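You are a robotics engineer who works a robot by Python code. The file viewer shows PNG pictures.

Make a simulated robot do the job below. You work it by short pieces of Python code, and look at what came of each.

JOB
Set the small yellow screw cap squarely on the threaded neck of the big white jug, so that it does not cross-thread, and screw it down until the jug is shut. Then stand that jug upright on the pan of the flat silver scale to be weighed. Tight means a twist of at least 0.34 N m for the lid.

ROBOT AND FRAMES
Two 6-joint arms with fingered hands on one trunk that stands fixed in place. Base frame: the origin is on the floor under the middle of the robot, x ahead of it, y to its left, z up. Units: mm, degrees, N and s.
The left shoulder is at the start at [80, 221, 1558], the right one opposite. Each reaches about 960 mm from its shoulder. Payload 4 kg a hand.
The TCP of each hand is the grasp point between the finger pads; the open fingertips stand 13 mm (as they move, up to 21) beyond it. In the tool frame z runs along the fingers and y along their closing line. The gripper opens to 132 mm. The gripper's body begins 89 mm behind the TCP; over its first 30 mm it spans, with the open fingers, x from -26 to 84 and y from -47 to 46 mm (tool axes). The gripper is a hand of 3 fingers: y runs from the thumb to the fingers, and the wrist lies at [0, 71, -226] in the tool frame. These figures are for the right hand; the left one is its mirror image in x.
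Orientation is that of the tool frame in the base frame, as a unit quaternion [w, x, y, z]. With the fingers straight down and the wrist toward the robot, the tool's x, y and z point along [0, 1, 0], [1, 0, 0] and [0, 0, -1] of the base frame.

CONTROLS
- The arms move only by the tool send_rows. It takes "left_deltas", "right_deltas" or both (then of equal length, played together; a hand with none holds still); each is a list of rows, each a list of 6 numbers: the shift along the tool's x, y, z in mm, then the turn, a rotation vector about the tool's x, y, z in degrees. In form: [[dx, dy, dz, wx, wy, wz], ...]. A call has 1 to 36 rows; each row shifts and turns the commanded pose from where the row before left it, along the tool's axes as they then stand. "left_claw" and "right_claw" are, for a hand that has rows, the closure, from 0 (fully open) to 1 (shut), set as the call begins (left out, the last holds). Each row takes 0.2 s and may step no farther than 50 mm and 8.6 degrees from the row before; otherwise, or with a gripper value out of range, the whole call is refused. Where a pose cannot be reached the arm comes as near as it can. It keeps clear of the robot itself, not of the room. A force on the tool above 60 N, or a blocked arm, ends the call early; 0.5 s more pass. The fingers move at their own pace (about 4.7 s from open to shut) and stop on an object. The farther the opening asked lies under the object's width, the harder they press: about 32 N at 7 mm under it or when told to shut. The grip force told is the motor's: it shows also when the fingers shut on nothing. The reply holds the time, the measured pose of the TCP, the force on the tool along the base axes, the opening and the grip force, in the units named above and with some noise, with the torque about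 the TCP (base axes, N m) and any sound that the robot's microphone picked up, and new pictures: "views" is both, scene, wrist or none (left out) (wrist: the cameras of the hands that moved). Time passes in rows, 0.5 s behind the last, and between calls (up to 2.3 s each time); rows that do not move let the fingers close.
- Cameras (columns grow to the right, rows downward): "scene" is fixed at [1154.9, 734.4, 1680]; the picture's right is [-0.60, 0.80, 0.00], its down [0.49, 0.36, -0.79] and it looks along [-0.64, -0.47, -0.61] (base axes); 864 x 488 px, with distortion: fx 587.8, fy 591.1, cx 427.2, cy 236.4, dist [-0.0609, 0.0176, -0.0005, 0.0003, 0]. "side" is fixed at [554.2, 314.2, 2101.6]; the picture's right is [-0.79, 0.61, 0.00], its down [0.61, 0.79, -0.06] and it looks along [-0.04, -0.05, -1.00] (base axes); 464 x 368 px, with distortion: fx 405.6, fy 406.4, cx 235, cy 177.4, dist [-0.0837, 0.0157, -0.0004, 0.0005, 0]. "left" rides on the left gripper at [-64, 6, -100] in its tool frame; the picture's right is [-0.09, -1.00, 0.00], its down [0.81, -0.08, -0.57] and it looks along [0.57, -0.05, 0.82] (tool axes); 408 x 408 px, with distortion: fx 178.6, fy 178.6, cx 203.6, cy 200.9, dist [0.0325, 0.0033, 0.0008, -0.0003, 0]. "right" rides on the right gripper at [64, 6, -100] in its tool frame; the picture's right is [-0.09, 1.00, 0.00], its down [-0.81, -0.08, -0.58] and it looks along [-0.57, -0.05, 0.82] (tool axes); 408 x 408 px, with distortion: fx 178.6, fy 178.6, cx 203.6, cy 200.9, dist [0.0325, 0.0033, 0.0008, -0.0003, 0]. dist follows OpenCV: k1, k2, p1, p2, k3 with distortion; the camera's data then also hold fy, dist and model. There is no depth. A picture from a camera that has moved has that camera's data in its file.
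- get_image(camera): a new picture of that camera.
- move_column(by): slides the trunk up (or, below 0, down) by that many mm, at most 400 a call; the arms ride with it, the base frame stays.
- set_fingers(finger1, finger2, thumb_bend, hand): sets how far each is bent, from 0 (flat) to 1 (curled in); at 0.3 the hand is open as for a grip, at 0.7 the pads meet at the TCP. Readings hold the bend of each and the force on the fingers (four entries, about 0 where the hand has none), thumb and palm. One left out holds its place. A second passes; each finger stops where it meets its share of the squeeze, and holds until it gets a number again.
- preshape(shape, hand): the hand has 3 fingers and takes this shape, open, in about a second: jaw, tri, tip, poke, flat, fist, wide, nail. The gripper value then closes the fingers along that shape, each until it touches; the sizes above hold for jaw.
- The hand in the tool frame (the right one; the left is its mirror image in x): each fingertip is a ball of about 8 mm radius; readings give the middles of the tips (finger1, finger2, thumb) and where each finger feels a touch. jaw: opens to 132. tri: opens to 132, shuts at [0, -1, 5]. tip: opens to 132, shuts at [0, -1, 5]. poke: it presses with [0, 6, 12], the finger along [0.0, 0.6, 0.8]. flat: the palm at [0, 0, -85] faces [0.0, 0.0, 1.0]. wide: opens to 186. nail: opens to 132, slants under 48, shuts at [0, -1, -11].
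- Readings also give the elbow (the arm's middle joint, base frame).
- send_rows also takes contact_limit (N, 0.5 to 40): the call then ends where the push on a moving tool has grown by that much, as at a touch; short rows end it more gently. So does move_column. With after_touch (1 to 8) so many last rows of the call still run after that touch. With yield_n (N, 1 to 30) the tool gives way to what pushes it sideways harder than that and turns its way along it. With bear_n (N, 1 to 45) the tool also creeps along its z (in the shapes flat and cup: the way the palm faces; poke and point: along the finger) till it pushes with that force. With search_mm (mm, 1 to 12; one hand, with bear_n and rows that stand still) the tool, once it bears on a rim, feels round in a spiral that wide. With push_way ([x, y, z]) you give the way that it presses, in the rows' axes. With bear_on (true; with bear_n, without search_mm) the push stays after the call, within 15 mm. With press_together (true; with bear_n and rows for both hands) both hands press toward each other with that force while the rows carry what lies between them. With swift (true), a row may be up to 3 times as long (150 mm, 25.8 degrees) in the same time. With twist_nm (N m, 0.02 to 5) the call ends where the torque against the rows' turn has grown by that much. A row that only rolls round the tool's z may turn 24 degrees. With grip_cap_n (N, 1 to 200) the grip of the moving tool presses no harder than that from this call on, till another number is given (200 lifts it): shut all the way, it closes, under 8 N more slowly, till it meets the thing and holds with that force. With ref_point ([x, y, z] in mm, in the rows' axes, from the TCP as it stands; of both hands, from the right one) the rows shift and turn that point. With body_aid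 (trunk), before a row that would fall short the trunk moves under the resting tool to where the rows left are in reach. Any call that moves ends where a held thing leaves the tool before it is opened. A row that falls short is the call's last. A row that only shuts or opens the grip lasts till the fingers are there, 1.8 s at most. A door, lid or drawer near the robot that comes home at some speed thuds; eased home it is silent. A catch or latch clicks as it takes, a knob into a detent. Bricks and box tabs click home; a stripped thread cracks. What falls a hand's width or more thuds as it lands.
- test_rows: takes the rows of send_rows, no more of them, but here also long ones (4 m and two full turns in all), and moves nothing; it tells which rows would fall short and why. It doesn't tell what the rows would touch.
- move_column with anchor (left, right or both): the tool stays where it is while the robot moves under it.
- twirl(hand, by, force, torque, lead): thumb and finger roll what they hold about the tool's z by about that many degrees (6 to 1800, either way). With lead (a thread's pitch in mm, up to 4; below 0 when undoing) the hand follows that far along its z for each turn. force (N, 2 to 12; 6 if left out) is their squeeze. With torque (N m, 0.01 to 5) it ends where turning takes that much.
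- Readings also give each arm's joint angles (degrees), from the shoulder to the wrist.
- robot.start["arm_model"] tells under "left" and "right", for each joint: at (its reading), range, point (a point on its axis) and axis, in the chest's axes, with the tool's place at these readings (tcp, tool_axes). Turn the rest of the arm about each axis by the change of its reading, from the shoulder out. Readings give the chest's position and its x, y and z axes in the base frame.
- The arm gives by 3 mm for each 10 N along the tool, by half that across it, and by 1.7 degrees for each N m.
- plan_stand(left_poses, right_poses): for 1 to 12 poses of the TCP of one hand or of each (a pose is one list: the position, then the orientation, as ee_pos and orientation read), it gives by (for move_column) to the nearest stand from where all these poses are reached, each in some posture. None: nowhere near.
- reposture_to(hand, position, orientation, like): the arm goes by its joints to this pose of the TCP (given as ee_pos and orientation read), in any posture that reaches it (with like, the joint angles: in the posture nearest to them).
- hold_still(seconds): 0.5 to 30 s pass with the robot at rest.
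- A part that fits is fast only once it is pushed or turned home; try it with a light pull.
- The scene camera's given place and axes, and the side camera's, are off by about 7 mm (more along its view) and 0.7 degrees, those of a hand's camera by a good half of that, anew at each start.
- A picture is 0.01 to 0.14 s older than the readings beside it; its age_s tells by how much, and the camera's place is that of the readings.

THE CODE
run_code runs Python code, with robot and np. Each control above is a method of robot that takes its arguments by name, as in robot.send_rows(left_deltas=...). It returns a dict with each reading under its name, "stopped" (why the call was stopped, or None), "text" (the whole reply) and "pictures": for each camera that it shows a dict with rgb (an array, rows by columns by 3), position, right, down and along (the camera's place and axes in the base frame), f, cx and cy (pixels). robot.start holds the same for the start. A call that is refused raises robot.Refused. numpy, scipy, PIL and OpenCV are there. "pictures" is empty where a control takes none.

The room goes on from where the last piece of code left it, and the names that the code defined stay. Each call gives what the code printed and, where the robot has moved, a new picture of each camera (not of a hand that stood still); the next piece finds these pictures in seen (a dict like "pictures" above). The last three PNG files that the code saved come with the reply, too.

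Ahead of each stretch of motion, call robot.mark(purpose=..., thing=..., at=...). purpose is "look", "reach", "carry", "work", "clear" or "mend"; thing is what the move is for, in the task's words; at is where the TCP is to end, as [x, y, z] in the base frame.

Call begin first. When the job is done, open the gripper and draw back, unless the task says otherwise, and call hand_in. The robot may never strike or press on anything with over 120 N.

Request:
begin()

```text
The code runs in /workdir/runs/start0.
t: 0.0
left_ee_pos: [566.7, 399.7, 941.4]
left_orientation: [0.0, 0.707, 0.707, -0.001]
left_ft_force: [-0.6, 0.6, 0.1]
left_moment: [0.0, 0.0, -0.01]
left_opening: 132.0
left_finger_force: 0.1
left_shape: jaw
left_bend: [0.3, 0.3, 0.3]
left_finger forces: [0.0, 0.0, 0.0, 0.0, 0.1, 0.0]
left_fingertips: [[-11.8, 74.3, 5.4], [11.9, 75.0, 4.2], [-0.3, -74.8, 4.4]]
left_joint angles: [17.8, 37.6, 0.0, 39.3, -12.4, -114.9, -19.1]
left_elbow: [325.1, 299.1, 1285.0]
right_ee_pos: [599.6, -221.0, 943.4]
right_orientation: [-0.001, 0.707, 0.707, -0.001]
right_ft_force: [1.0, -0.1, 0.0]
right_moment: [-0.01, 0.0, -0.02]
right_opening: 132.1
right_finger_force: 0.0
right_shape: jaw
right_bend: [0.3, 0.3, 0.3]
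right_finger forces: [0.0, 0.1, 0.0, 0.0, 0.1, 0.1]
right_fingertips: [[11.9, 73.5, 4.8], [-11.9, 73.5, 6.0], [0.3, -75.4, 3.6]]
right_joint angles: [0.0, 38.8, 0.0, 37.3, 0.0, -115.9, 0.0]
right_elbow: [341.5, -218.8, 1291.1]
trunk travel left (down, up): [-811.0, 29.0]
chest position: [5.5, 1.0, 1558.5]
chest axes: [[1.0, 0.0, -0.0035], [0.0, 1.0, -0.0005], [0.0035, 0.0005, 1.0]]
at 0 s; pictures: scene, right, left, side
```

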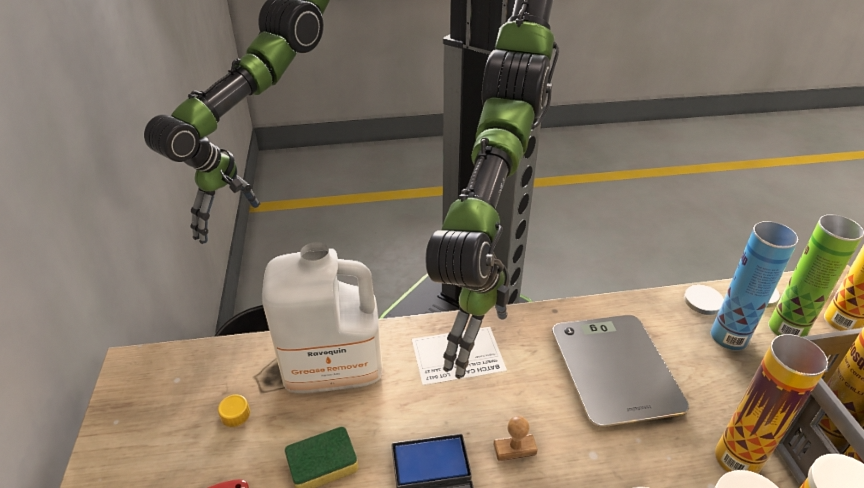

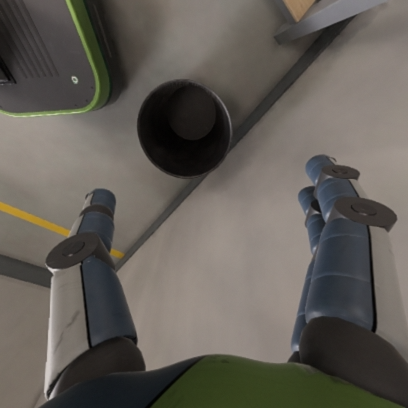

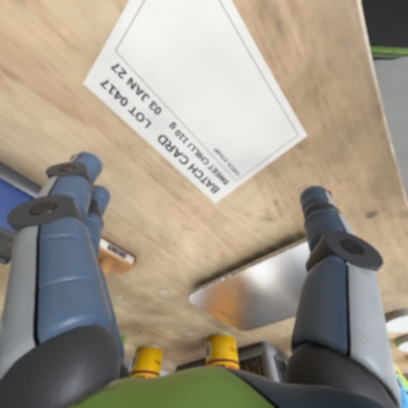

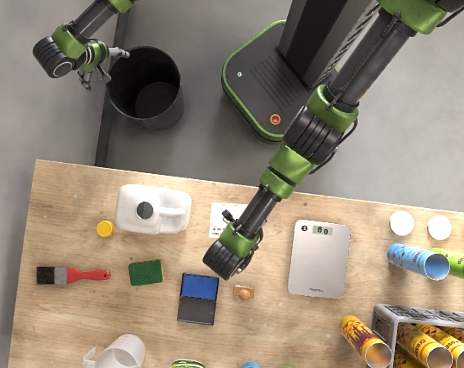

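```python
import cv2, json
from PIL import Image
S=robot.start
print(S.keys())
for k,v in S['pictures'].items():
    print(k,{a:(b if a!='rgb' else b.shape) for a,b in v.items()})
print(json.dumps(S['arm_model'],default=str))
def crop(p,box,s,name):
    im=Image.fromarray(p['rgb']).crop(box)
    im=im.resize((im.width*s,im.height*s),Image.BICUBIC); im.save(name)
P=S['pictures']
crop(P['scene'],(200,220,420,440),5,'a.png')
crop(P['side'],(80,160,220,260),8,'b.png')
```

```text
dict_keys(['stopped', 'text', 't', 'left_ee_pos', 'left_orientation', 'left_ft_force', 'left_moment', 'left_opening', 'left_finger_force', 'left_shape', 'left_bend', 'left_finger forces', 'left_fingertips', 'left_joint angles', 'left_elbow', 'right_ee_pos', 'right_orientation', 'right_ft_force', 'right_moment', 'right_opening', 'right_finger_force', 'right_shape', 'right_bend', 'right_finger forces', 'right_fingertips', 'right_joint angles', 'right_elbow', 'trunk travel left (down, up)', 'chest position', 'chest axes', 'pictures', 'arm_model'])
scene {'position': array([1154.9,  734.4, 1680. ]), 'right': array([-0.5966,  0.8025,  0.    ]), 'down': array([ 0.487 ,  0.3621, -0.7948]), 'along': array([-0.6378, -0.4742, -0.6069]), 'f': 587.8, 'cx': 427.2, 'cy': 236.4, 'fy': 591.1, 'dist': array([-0.0609,  0.0176, -0.0005,  0.0003,  0.    ]), 'model': 'radial', 'age_s': 0.031, 'rgb': (488, 864, 3)}
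right {'position': array([ 605.7, -156.8, 1041.9]), 'right': array([ 9.956e-01, -9.370e-02, -3.000e-04]), 'down': array([-0.0764, -0.8141,  0.5756]), 'along': array([-0.0542, -0.5731, -0.8177]), 'f': 178.6, 'cx': 203.6, 'cy': 200.9, 'fy': 178.6, 'dist': array([ 0.0325,  0.0033,  0.0008, -0.0003,  0.    ]), 'model': 'radial', 'age_s': 0.02, 'rgb': (408, 408, 3)}
left {'position': array([ 576.1,  334.7, 1041.5]), 'right': array([-0.9958, -0.0922,  0.0021]), 'down': array([-0.0742,  0.8151,  0.5746]), 'along': array([-0.0547,  0.572 , -0.8185]), 'f': 178.6, 'cx': 203.6, 'cy': 200.9, 'fy': 178.6, 'dist': array([ 0.0325,  0.0033,  0.0008, -0.0003,  0.    ]), 'model': 'radial', 'age_s': 0.018, 'rgb': (408, 408, 3)}
side {'position': array([ 554.2,  314.2, 2101.6]), 'right': array([-0.7922,  0.6102,  0.    ]), 'down': array([ 0.6092,  0.7909, -0.0584]), 'along': array([-0.0357, -0.0463, -0.9983]), 'f': 405.6, 'cx': 235.0, 'cy': 177.4, 'fy': 406.4, 'dist': array([-0.0837,  0.0157, -0.0004,  0.0005,  0.    ]), 'model': 'radial', 'age_s': 0.016, 'rgb': (368, 464, 3)}
{"left": {"at": [17.76, 37.6, 0.0, 39.28, -12.44, -114.86, -19.09], "range": [[-107.0, 107.0], [-66.0, 124.0], [0.0, 0.0], [2.0, 147.0], [-164.0, 164.0], [-115.0, 115.0], [-172.0, 172.0]], "point": [[74.2, 220.0, 104.1], [74.6, 220.0, 0.5], [140.2, 241.0, -88.4], [322.0, 299.1, -272.5], [415.6, 329.0, -334.0], [631.4, 398.2, -386.0], [586.8, 398.2, -439.9]], "axis": [[-0.0035, -0.0005, 1.0], [0.305, -0.9523, 0.0006], [0.0, 0.0, 0.0], [0.305, -0.9523, 0.0006], [-0.9283, -0.2972, 0.2236], [0.252, -0.9448, -0.2095], [0.6384, -0.0004, 0.7697]], "slides": [false, false, false, false, false, false, false], "tcp": [562.0, 398.3, -612.0], "tool_axes": [[-0.0003, 1.0, 0.0007], [1.0, 0.0003, 0.0057], [0.0057, 0.0007, -1.0]]}, "right":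 {"at": [0.0, 38.79, 0.0, 37.25, -0.01, -115.91, 0.0], "range": [[-107.0, 107.0], [-66.0, 124.0], [0.0, 0.0], [2.0, 147.0], [-164.0, 164.0], [-115.0, 115.0], [-172.0, 172.0]], "point": [[74.2, -221.7, 103.9], [74.6, -221.6, 0.3], [145.3, -221.6, -87.2], [340.0, -221.5, -267.3], [437.3, -221.5, -330.2], [663.2, -221.4, -385.5], [618.5, -221.4, -439.4]], "axis": [[0.0035, 0.0005, -1.0], [0.0, -1.0, -0.0005], [0.0, 0.0, 0.0], [0.0, -1.0, -0.0005], [0.9713, 0.0002, -0.2378], [0.0, -1.0, -0.0004], [-0.6383, 0.0003, -0.7697]], "slides": [false, false, false, false, false, false, false], "tcp": [593.8, -221.3, -611.5], "tool_axes": [[0.0, 1.0, 0.0004], [1.0, 0.0, 0.0058], [0.0058, 0.0004, -1.0]]}}
at 0 s; pictures: a.png, b.png
```

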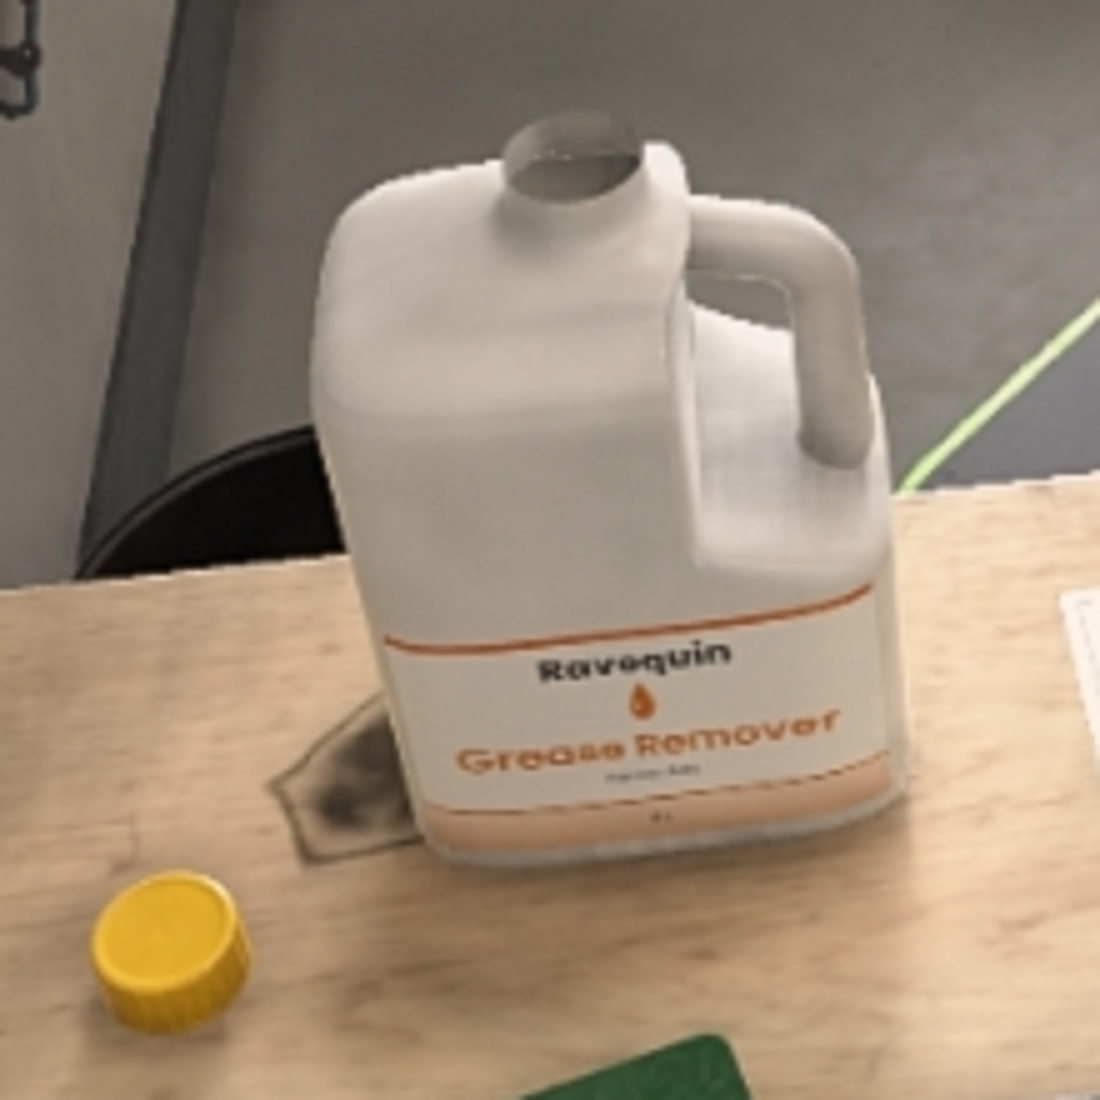

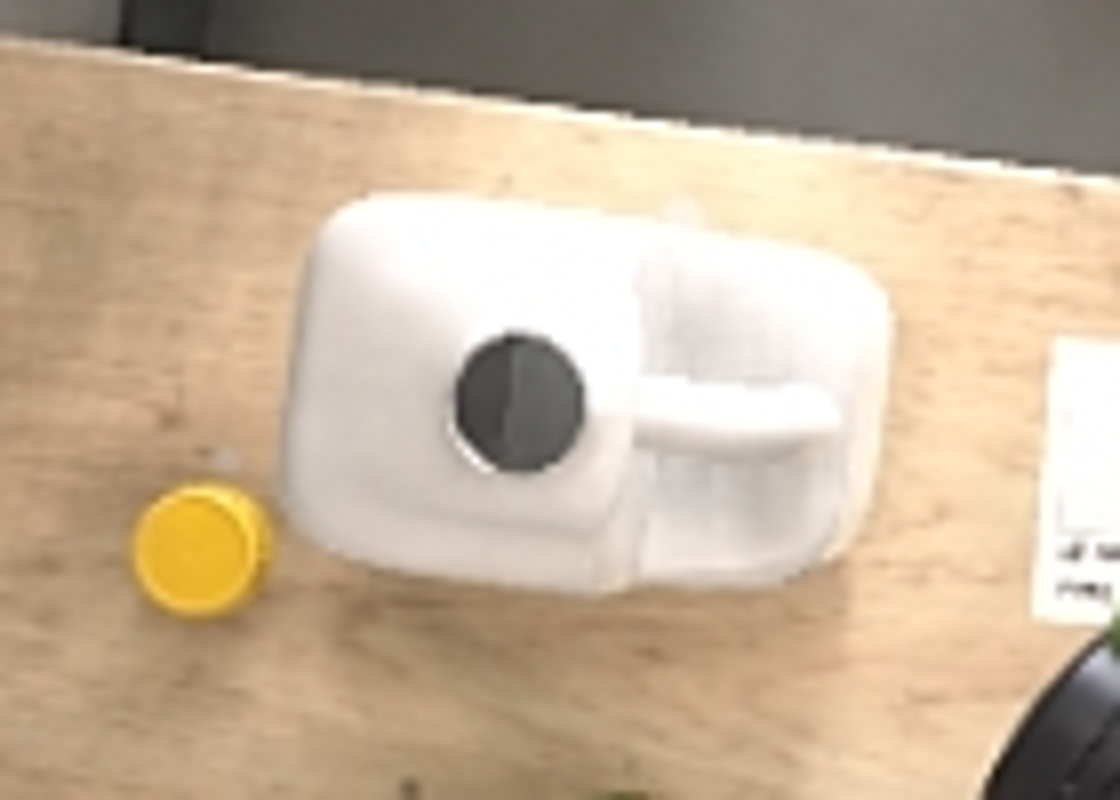

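```python
from scipy.spatial.transform import Rotation as Rot
from scipy.optimize import least_squares
np.set_printoptions(precision=2,suppress=True,linewidth=150)
def K(p): return np.array([[p['f'],0,p['cx']],[0,p.get('fy',p['f']),p['cy']],[0,0,1.]])
def RC(p):
    M=np.array([p['right'],p['down'],p['along']]).T
    u,s,vt=np.linalg.svd(M); return u@vt
def ray(p,uv):
    x=cv2.undistortPointsIter(np.array([[uv]],float),K(p),np.array(p['dist'],float),None,None,(3,50,1e-9))[0,0]
    d=RC(p)@np.array([x[0],x[1],1]); return np.array(p['position'],float),d/np.linalg.norm(d)
def proj(p,X):
    X=np.atleast_2d(np.array(X,float)); Xc=(X-p['position'])@RC(p)
    uv,_=cv2.projectPoints(Xc,np.zeros(3),np.zeros(3),K(p),np.array(p['dist'],float)); return uv[:,0]
def atz(p,uv,z):
    o,d=ray(p,uv); return o+d*(z-o[2])/d[2]
def tri(*obs):
    A=np.zeros((3,3));b=np.zeros(3);rs=[]
    for p,uv in obs:
        o,d=ray(p,uv);M=np.eye(3)-np.outer(d,d);A+=M;b+=M@o;rs.append((o,M))
    X=np.linalg.solve(A,b); return X,[round(float(np.linalg.norm(M@(X-o))),1) for o,M in rs]
def c2(box,s,x,y): return (box[0]+(x+.5)/s-.5, box[1]+(y+.5)/s-.5)
A=lambda x,y:c2((200,220),5,x,y); B=lambda x,y:c2((80,160),8,x,y)
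sc,sd=P['scene'],P['side']
print('cap top',tri((sc,A(165,932)),(sd,B(195,553))))
print('neck top',tri((sc,A(573,157)),(sd,B(519,402))))
r=robot.get_image(camera='scene'); print(r.keys()); print(r.get('text'))
crop(sc,(400,290,720,480),4,'a.png')
crop(sd,(190,180,380,330),6,'b.png')
crop(P['left'],(0,0,408,408),3,'c.png')
```

```text
cap top (array([896.01, 153.98, 931.17]), [11.1, 11.1])
neck top (array([ 729.53,  206.74, 1153.86]), [7.5, 7.5])
dict_keys(['stopped', 'text', 'taken', 'pictures'])
taken
at 0 s; pictures: a.png, b.png, c.png
```

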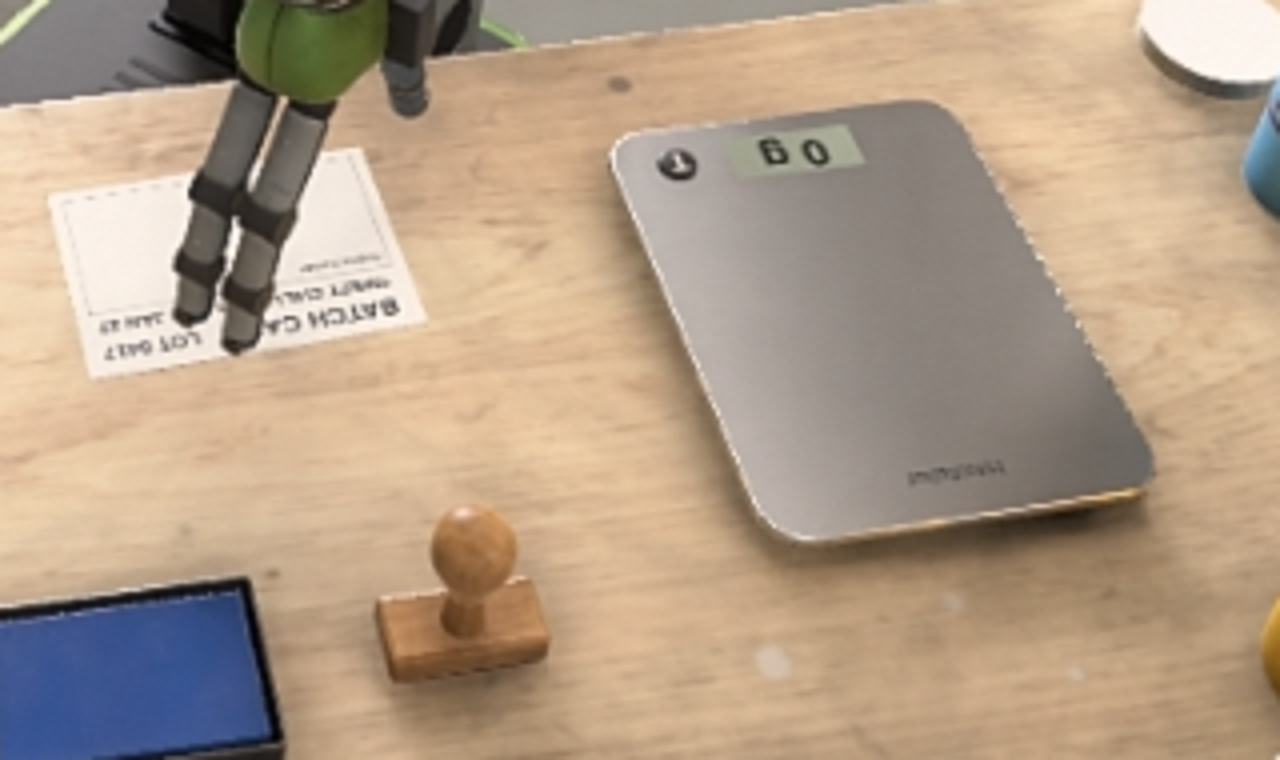

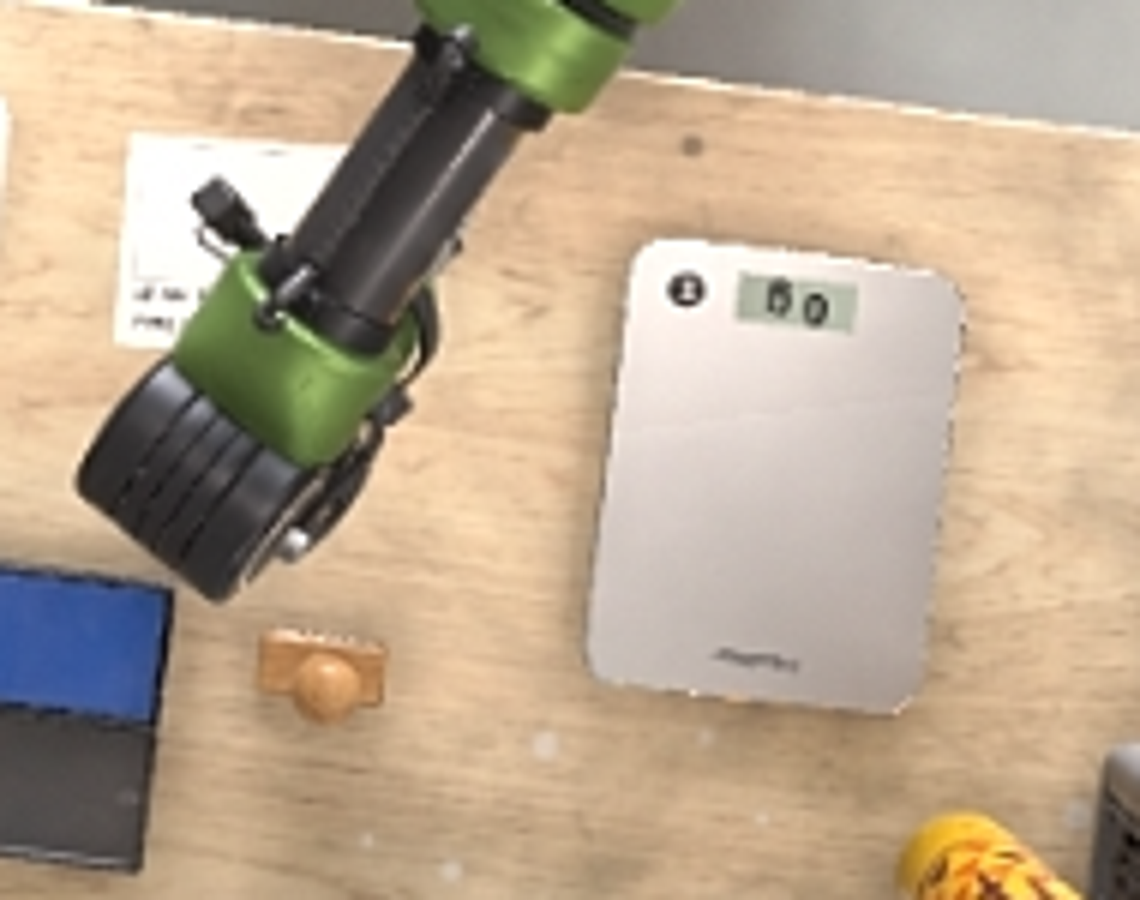

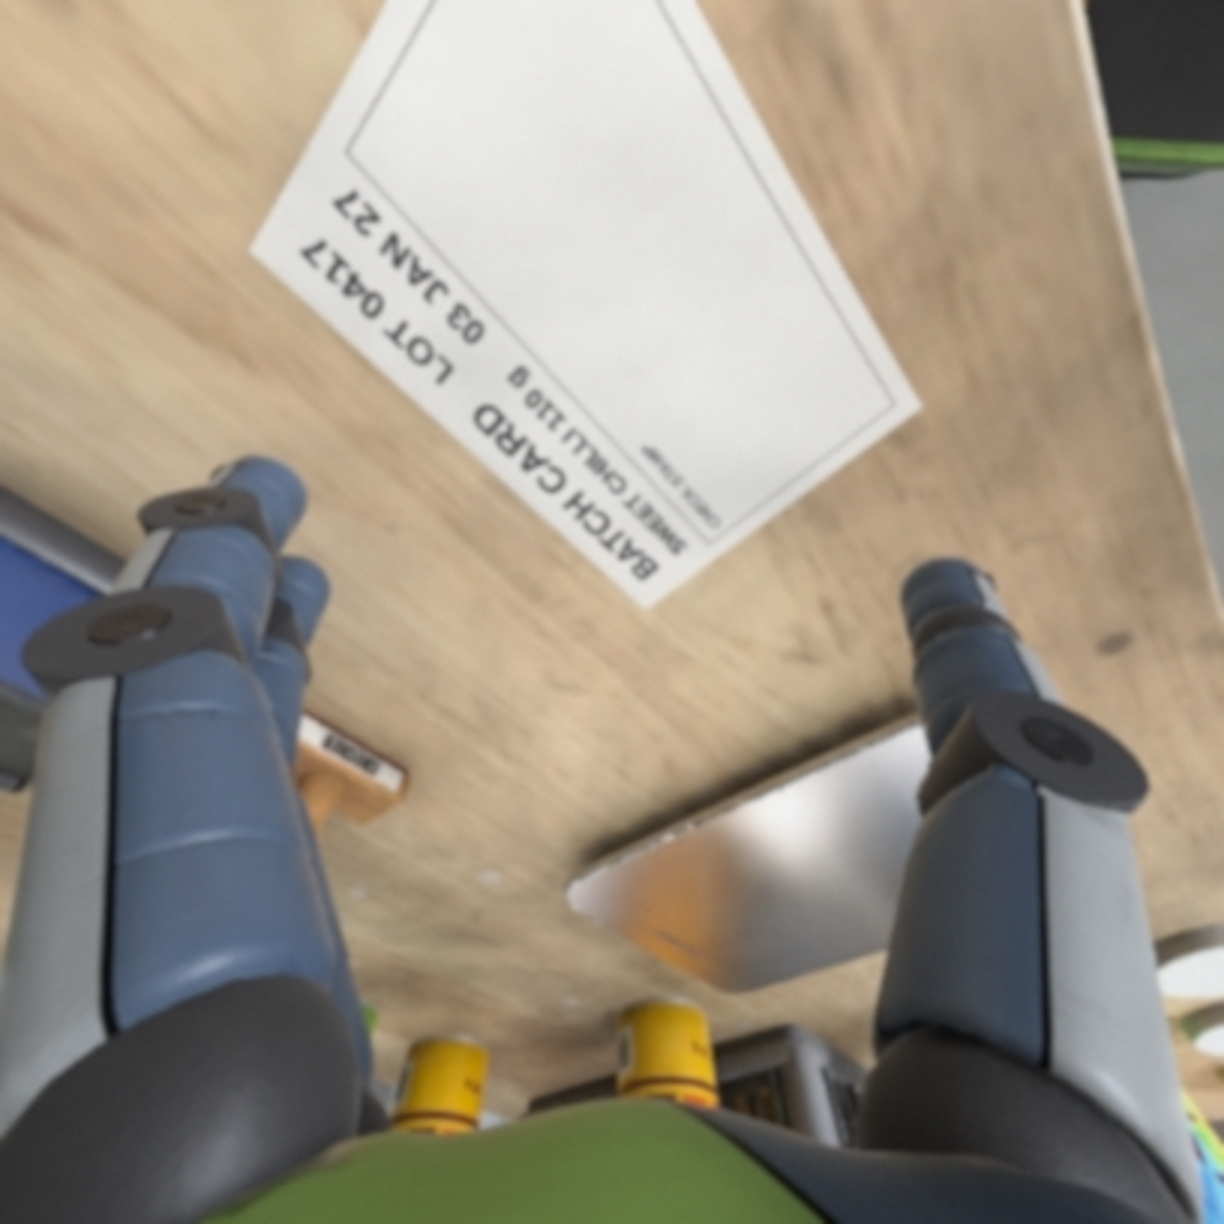

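```python
def avg(cam,n=8):
    ps=[robot.get_image(camera=cam)['pictures'][cam] for _ in range(n)]
    q=dict(ps[0]); q['rgb']=np.mean([p['rgb'].astype(float) for p in ps],0).round().astype(np.uint8)
    for k in('position','right','down','along'): q[k]=np.mean([p[k] for p in ps],0)
    return q
P0={c:avg(c) for c in('scene','side','left','right')}
def Rq(q): return Rot.from_quat([q[1],q[2],q[3],q[0]]).as_matrix()
def qR(R):
    q=Rot.from_matrix(R).as_quat(); return [float(q[3]),float(q[0]),float(q[1]),float(q[2])]
def tips(r,h): return np.array(r[h+'_ee_pos'])+np.array(r[h+'_fingertips'])@Rq(r[h+'_orientation']).T
from PIL import ImageDraw
def show(p,box,s,name,pts=None,lines=None,gain=1):
    a=np.clip(p['rgb'].astype(float)*gain,0,255).astype(np.uint8)
    im=Image.fromarray(a).crop(box); im=im.resize((im.width*s,im.height*s),Image.BICUBIC); d=ImageDraw.Draw(im)
    f=lambda X:(proj(p,X)+.5-np.array(box[:2]))*s-.5
    if pts is not None:
        for x,y in f(pts): d.line([x-5,y,x+5,y],fill='red'); d.line([x,y-5,x,y+5],fill='red')
    for L in lines or []:
        d.line([tuple(v) for v in f(L)],fill='red')
    im.save(name); return im
T=np.vstack([tips(S,'left'),tips(S,'right')])
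show(P0['scene'],(420,280,540,400),8,'a.png',T)
show(P0['scene'],(160,140,280,260),8,'b.png',T)
show(P0['side'],(30,10,150,110),8,'c.png',T,gain=1.3)
```

```text
at 0 s; pictures: a.png, b.png, c.png
```

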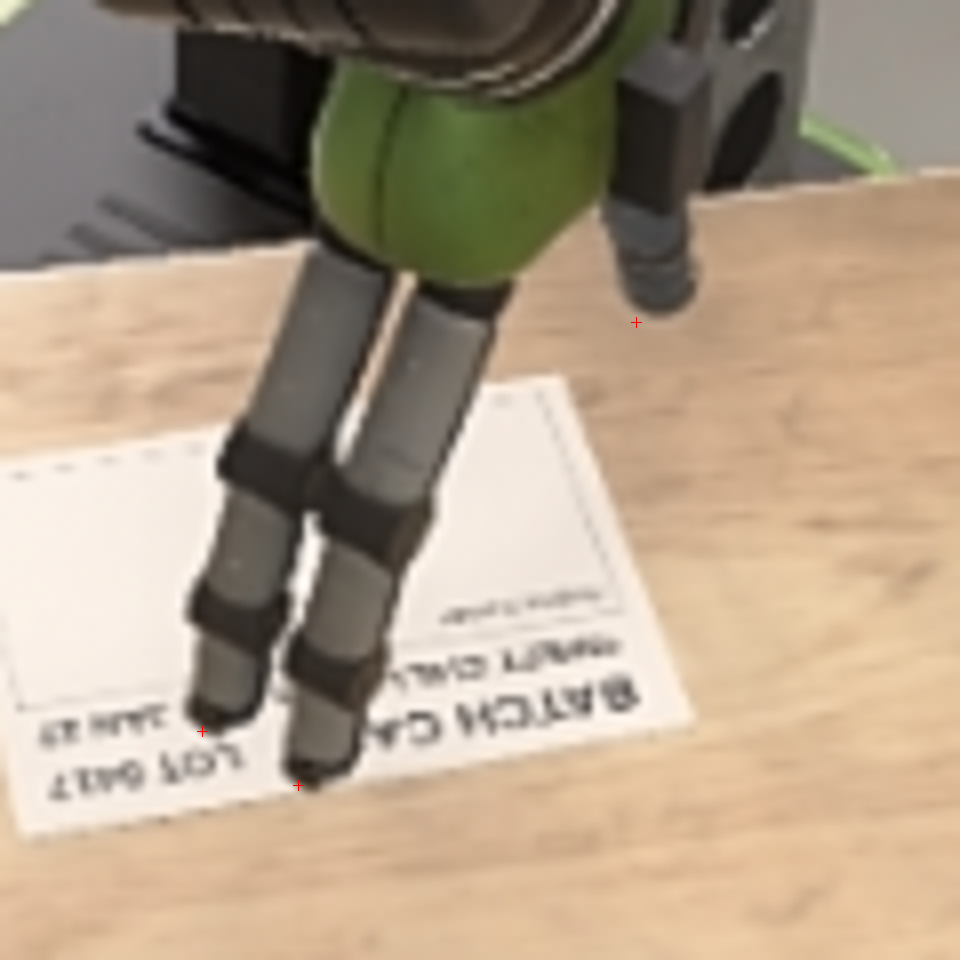

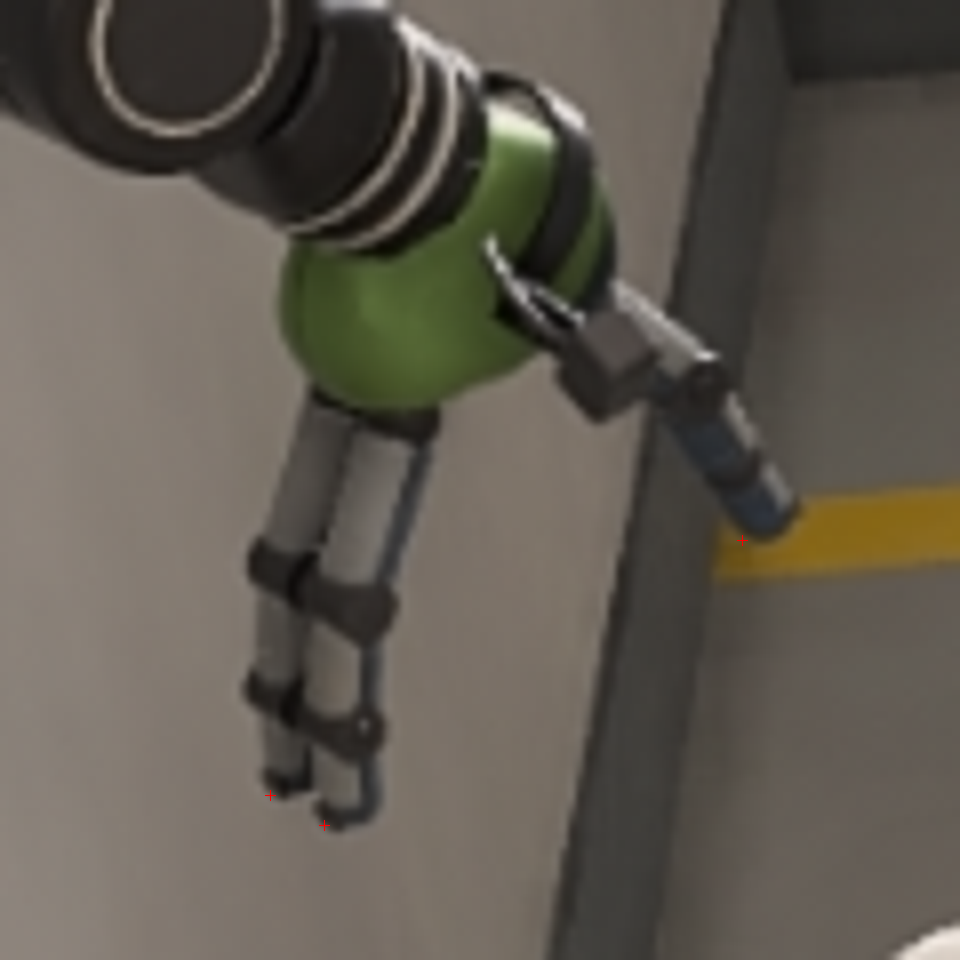

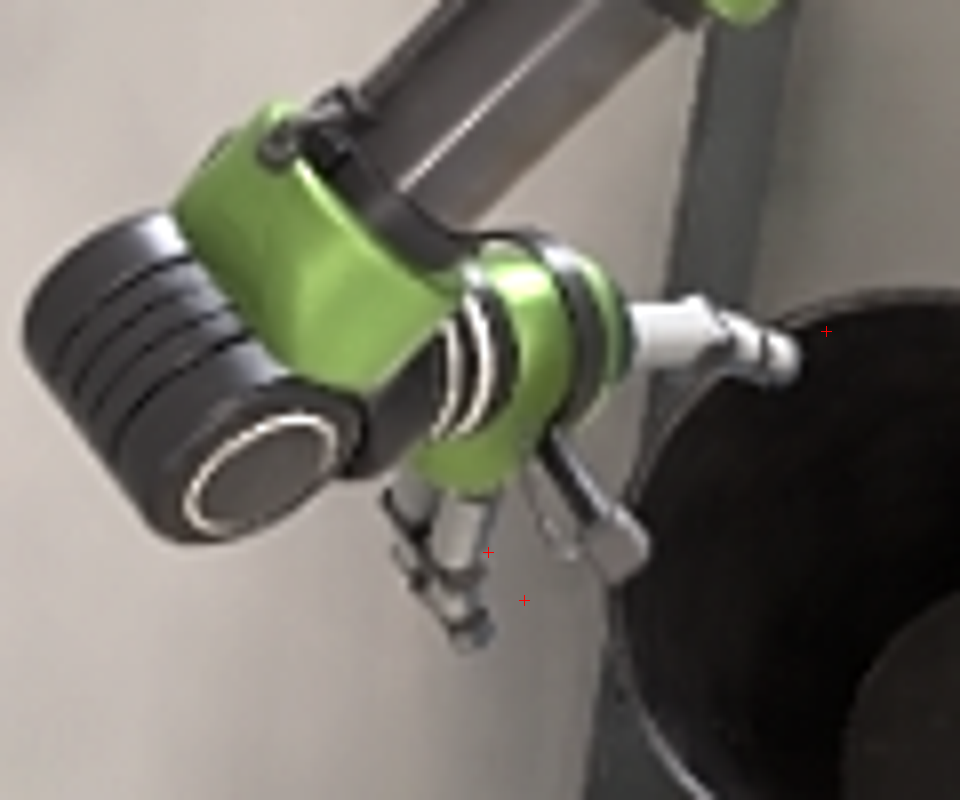

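```python
def corr(p,x):
    q=dict(p); R=RC(p); q['position']=np.array(p['position'])+R@x[:3]
    R2=R@Rot.from_rotvec(np.radians(x[3:6])).as_matrix()
    q['right'],q['down'],q['along']=R2.T; return q
a=lambda x,y:c2((400,290),4,x,y); b=lambda x,y:c2((190,180),6,x,y); l=lambda x,y:c2((0,0),3,x,y)
table_pts=[{'scene':a(92,379),'side':b(114,343),'left':l(249,249)},
{'scene':a(428,323),'left':l(646,609)},{'scene':a(360,148),'left':l(923,405)},
{'scene':a(48,196),'side':b(130,133)},
{'scene':a(619,84),'side':b(692,146),'left':l(1113,643)},
{'scene':a(773,662),'side':b(545,745),'left':l(489,877)},
{'scene':a(953,601),'side':b(706,738),'left':l(571,1001)},
{'scene':a(1075,673),'side':b(762,818)},
{'scene':(108.5,347),'side':(35.5,159)}]
free_pts=[{'scene':a(677,164),'side':b(686,290)},{'scene':a(474,549),'side':b(328,688)},
{'scene':A(165,932),'side':B(195,553)},{'scene':A(573,157),'side':B(519,402)}]
known=[('scene',c2((420,280),8,226,693),T[0]),('scene',c2((420,280),8,320,748),T[1]),('scene',c2((420,280),8,660,277),T[2]),
('scene',c2((160,140),8,350,800),T[3]),('scene',c2((160,140),8,292,771),T[4]),('scene',c2((160,140),8,768,511),T[5]),
('side',c2((30,10),8,781,359),T[5]),('side',c2((30,10),8,473,629),T[3]),
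('left',l(262,497),T[0]),('left',l(295,591),T[1]),('left',l(944,600),T[2])]
cams=['scene','side','left']
def unpack(x):
    C={c:corr(P0[c],x[6*i:6*i+6]) for i,c in enumerate(cams)}
    zt=x[18]; tp=x[19:19+2*len(table_pts)].reshape(-1,2); fp=x[19+2*len(table_pts):].reshape(-1,3)
    return C,zt,tp,fp
def res(x):
    C,zt,tp,fp=unpack(x); r=[]
    for i,c in enumerate(cams):
        k=1 if c!='left' else .55
        r+=list(x[6*i:6*i+3]/(np.array([5,5,8])*k))+list(x[6*i+3:6*i+6]/(.5*k))
    for o,X in zip(table_pts,tp):
        for c,uv in o.items(): r+=list((proj(C[c],[X[0],X[1],zt])[0]-uv)/.5)
    for o,X in zip(free_pts,fp):
        for c,uv in o.items(): r+=list((proj(C[c],X)[0]-uv)/.5)
    for c,uv,X in known: r+=list((proj(C[c],X)[0]-uv)/(.8 if c!='left' else 2.5))
    return np.array(r)
x0=np.r_[np.zeros(18),880,np.ravel([atz(sc,o['scene'],880)[:2] for o in table_pts]),np.ravel([tri(*[(P0[c],uv) for c,uv in o.items()])[0] for o in free_pts])]
sol=least_squares(res,x0); C,zt,tp,fp=unpack(sol.x)
CX={c:sol.x[6*i:6*i+6] for i,c in enumerate(cams)}
print(CX,zt,'\n',tp,'\n',fp,'\n',sol.fun)
cov=np.linalg.inv(sol.jac.T@sol.jac); print(np.sqrt(np.diag(cov))[18:])
def ortho(p,z,x0,x1,y0,y1,s):
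    xs=np.arange(x1,x0,-1/s); ys=np.arange(y1,y0,-1/s)
    X,Y=np.meshgrid(xs,ys,indexing='ij')
    uv=proj(p,np.c_[X.ravel(),Y.ravel(),np.full(X.size,z)]).reshape(X.shape+(2,)).astype(np.float32)
    return cv2.remap(p['rgb'],uv[...,0],uv[...,1],cv2.INTER_CUBIC)
Image.fromarray(ortho(C['side'],zt,100,1100,-100,1000,1)).save('a.png')
Image.fromarray(ortho(C['scene'],zt,100,1100,-100,1000,1)).save('b.png')
```

```text
{'scene': array([-0.27, -1.32,  1.24, -0.55, -0.3 ,  0.51]), 'side': array([ 1.65, -2.25,  9.72,  0.42,  0.58,  0.35]), 'left': array([ 0.71,  9.46,  5.54,  3.84,  0.48, -0.08])} 880.6570405958562 
 [[ 662.06  349.59]
 [ 551.39  445.09]
 [ 481.48  368.59]
 [ 592.12  271.  ]
 [ 378.79  445.31]
 [ 613.34  630.59]
 [ 556.71  688.12]
 [ 555.05  731.02]
 [ 937.55 -161.96]] 
 [[ 425.49  499.45  900.84]
 [ 677.5   535.29  939.86]
 [ 889.36  140.86  902.84]
 [ 720.31  198.02 1135.7 ]] 
 [ -0.05  -0.26   0.16  -1.09  -0.6    1.02   0.33  -0.45   1.21   0.85   1.16   0.7    0.26   3.44   1.26  13.97   1.73  -0.29   0.75   1.02   1.22
   0.46   0.02  -0.62  -1.33  -2.55  -0.73   1.6   -0.04  -1.73  -0.49   0.15  -0.29   0.45   0.62  -0.42  -4.02   0.56  -2.52  -0.79   1.42   4.45
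  -4.7   -6.96   0.13  -4.03  -5.15  17.12   5.61   8.51   0.2    4.88   7.3  -24.32  -0.07  -0.03   0.11   0.12   0.01   0.48   0.15  -0.58   0.
  -0.    -0.01  -0.    -0.03   0.     0.06   0.02  -0.28  -0.04   0.52   0.07  -0.08  -0.01   0.12   0.02   1.92  -0.26   2.21  -0.49   1.42   0.32
   0.33   0.33   0.89   0.24  -0.36   0.32  -0.7   -0.08  -0.15   0.21  -0.85  -2.01  -2.52  -0.51   0.52  -0.77]
[1.05 0.78 0.75 0.89 0.86 1.03 0.79 1.11 1.06 1.41 0.98 1.06 1.19 1.17 1.37 1.35 1.48 1.2  1.91 1.88 1.23 2.38 1.42 1.08 2.24 1.16 1.72 2.44 1.25
 1.52 1.9 ]
at 0 s; pictures: a.png, b.png
```

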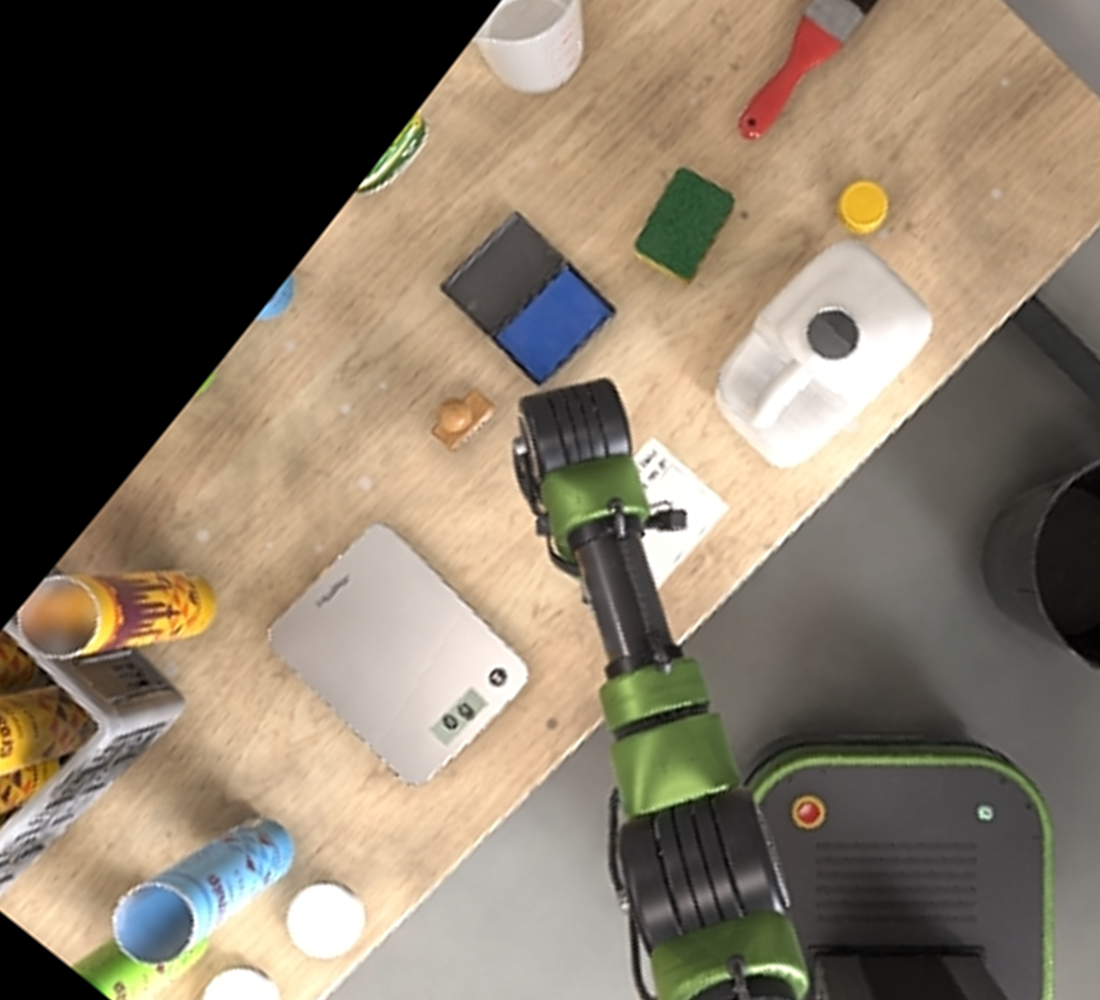

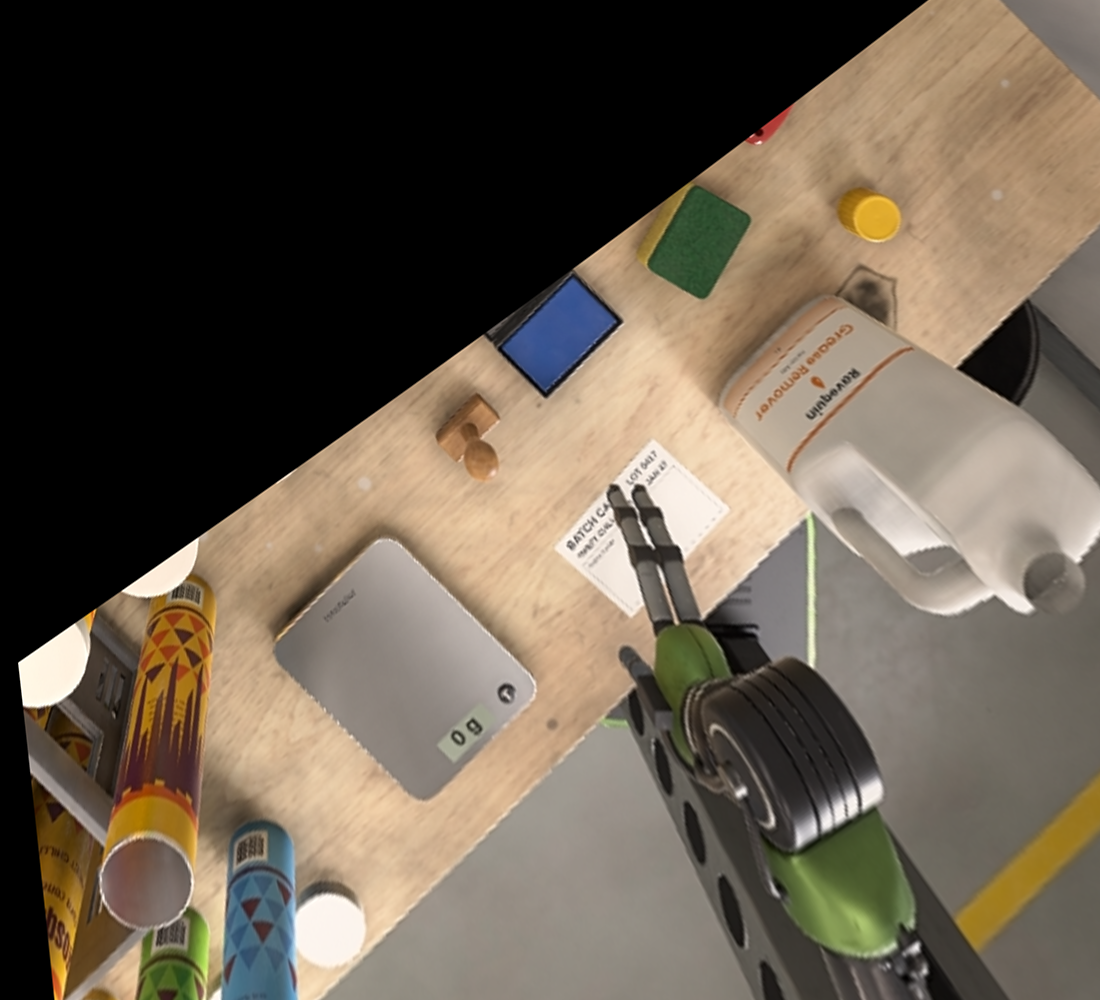

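```python
table_pts[7]['left']=table_pts[6].pop('left')
# extra marks from the ortho views
def o2p(p,u,v): return tuple(proj(p,[1100-v,1000-u,zt])[0])
table_pts+= [{'scene':o2p(C['scene'],996,195),'side':o2p(C['side'],996,193)},{'scene':o2p(C['scene'],1005,83),'side':o2p(C['side'],1004,82)}]
x0=np.r_[np.zeros(18),880,np.ravel([atz(sc,o['scene'],880)[:2] for o in table_pts]),np.ravel([tri(*[(P0[c],uv) for c,uv in o.items()])[0] for o in free_pts])]
sol=least_squares(res,x0,loss='soft_l1',f_scale=2); C,zt,tp,fp=unpack(sol.x)
CX={c:sol.x[6*i:6*i+6] for i,c in enumerate(cams)}
print(CX,zt,'\n',tp,'\n',fp,'\n',sol.fun)
show(C['scene'],(250,230,400,400),7,'a.png')
show(C['side'],(105,170,205,250),11,'b.png',gain=.9)
show(C['scene'],(205,380,265,440),14,'c.png')
```

```text
{'scene': array([ 0.67,  0.44, -1.11, -0.43, -0.3 ,  0.35]), 'side': array([ 0.78, -1.25,  7.22,  0.48,  0.7 ,  0.21]), 'left': array([0.66, 1.57, 1.83, 0.4 , 0.33, 0.06])} 880.7243960850831 
 [[ 661.33  350.38]
 [ 551.02  448.5 ]
 [ 481.15  370.12]
 [ 591.09  272.21]
 [ 374.26  448.63]
 [ 614.44  637.41]
 [ 550.15  683.79]
 [ 554.31  733.5 ]
 [ 938.12 -159.84]
 [ 905.7     6.17]
 [1017.61   -2.1 ]] 
 [[ 423.32  500.64  900.87]
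 [ 676.06  537.    939.26]
 [ 889.2   142.27  901.73]
 [ 720.24  198.94 1135.41]] 
 [  0.13   0.09  -0.14  -0.85  -0.59   0.7    0.16  -0.25   0.9    0.96   1.41   0.42   0.24   0.57   0.42   1.45   1.21   0.21  -0.03   0.59   0.56
   0.38   0.14  -0.25   0.07  -0.73  -0.32   0.15  -0.29  -0.74  -0.14   0.19  -0.21   0.31   0.45  -0.27  -0.68   0.22  -0.41  -0.53   0.18   0.93
  -0.17  -1.07   0.41  -0.07  -1.02   1.43   0.14   0.03  -0.22  -0.19  -0.01   1.51  -0.67   1.08   8.98 -25.87   0.01   0.08   0.01  -0.1   -0.33
   0.06   0.65  -0.1    0.03   0.04  -0.04  -0.06   0.06  -0.    -0.08  -0.04   0.08  -0.    -0.15  -0.06  -0.19  -0.03   0.36   0.05   0.07   0.01
  -0.11  -0.02   0.61  -0.37   0.83  -0.6    0.22   0.65   0.22  -0.05   0.81  -0.14  -0.43   0.3   -0.78  -0.06  -0.29   0.     0.28  -0.65  -1.06
   0.06  -0.42  -0.51]
at 0 s; pictures: a.png, b.png, c.png
```

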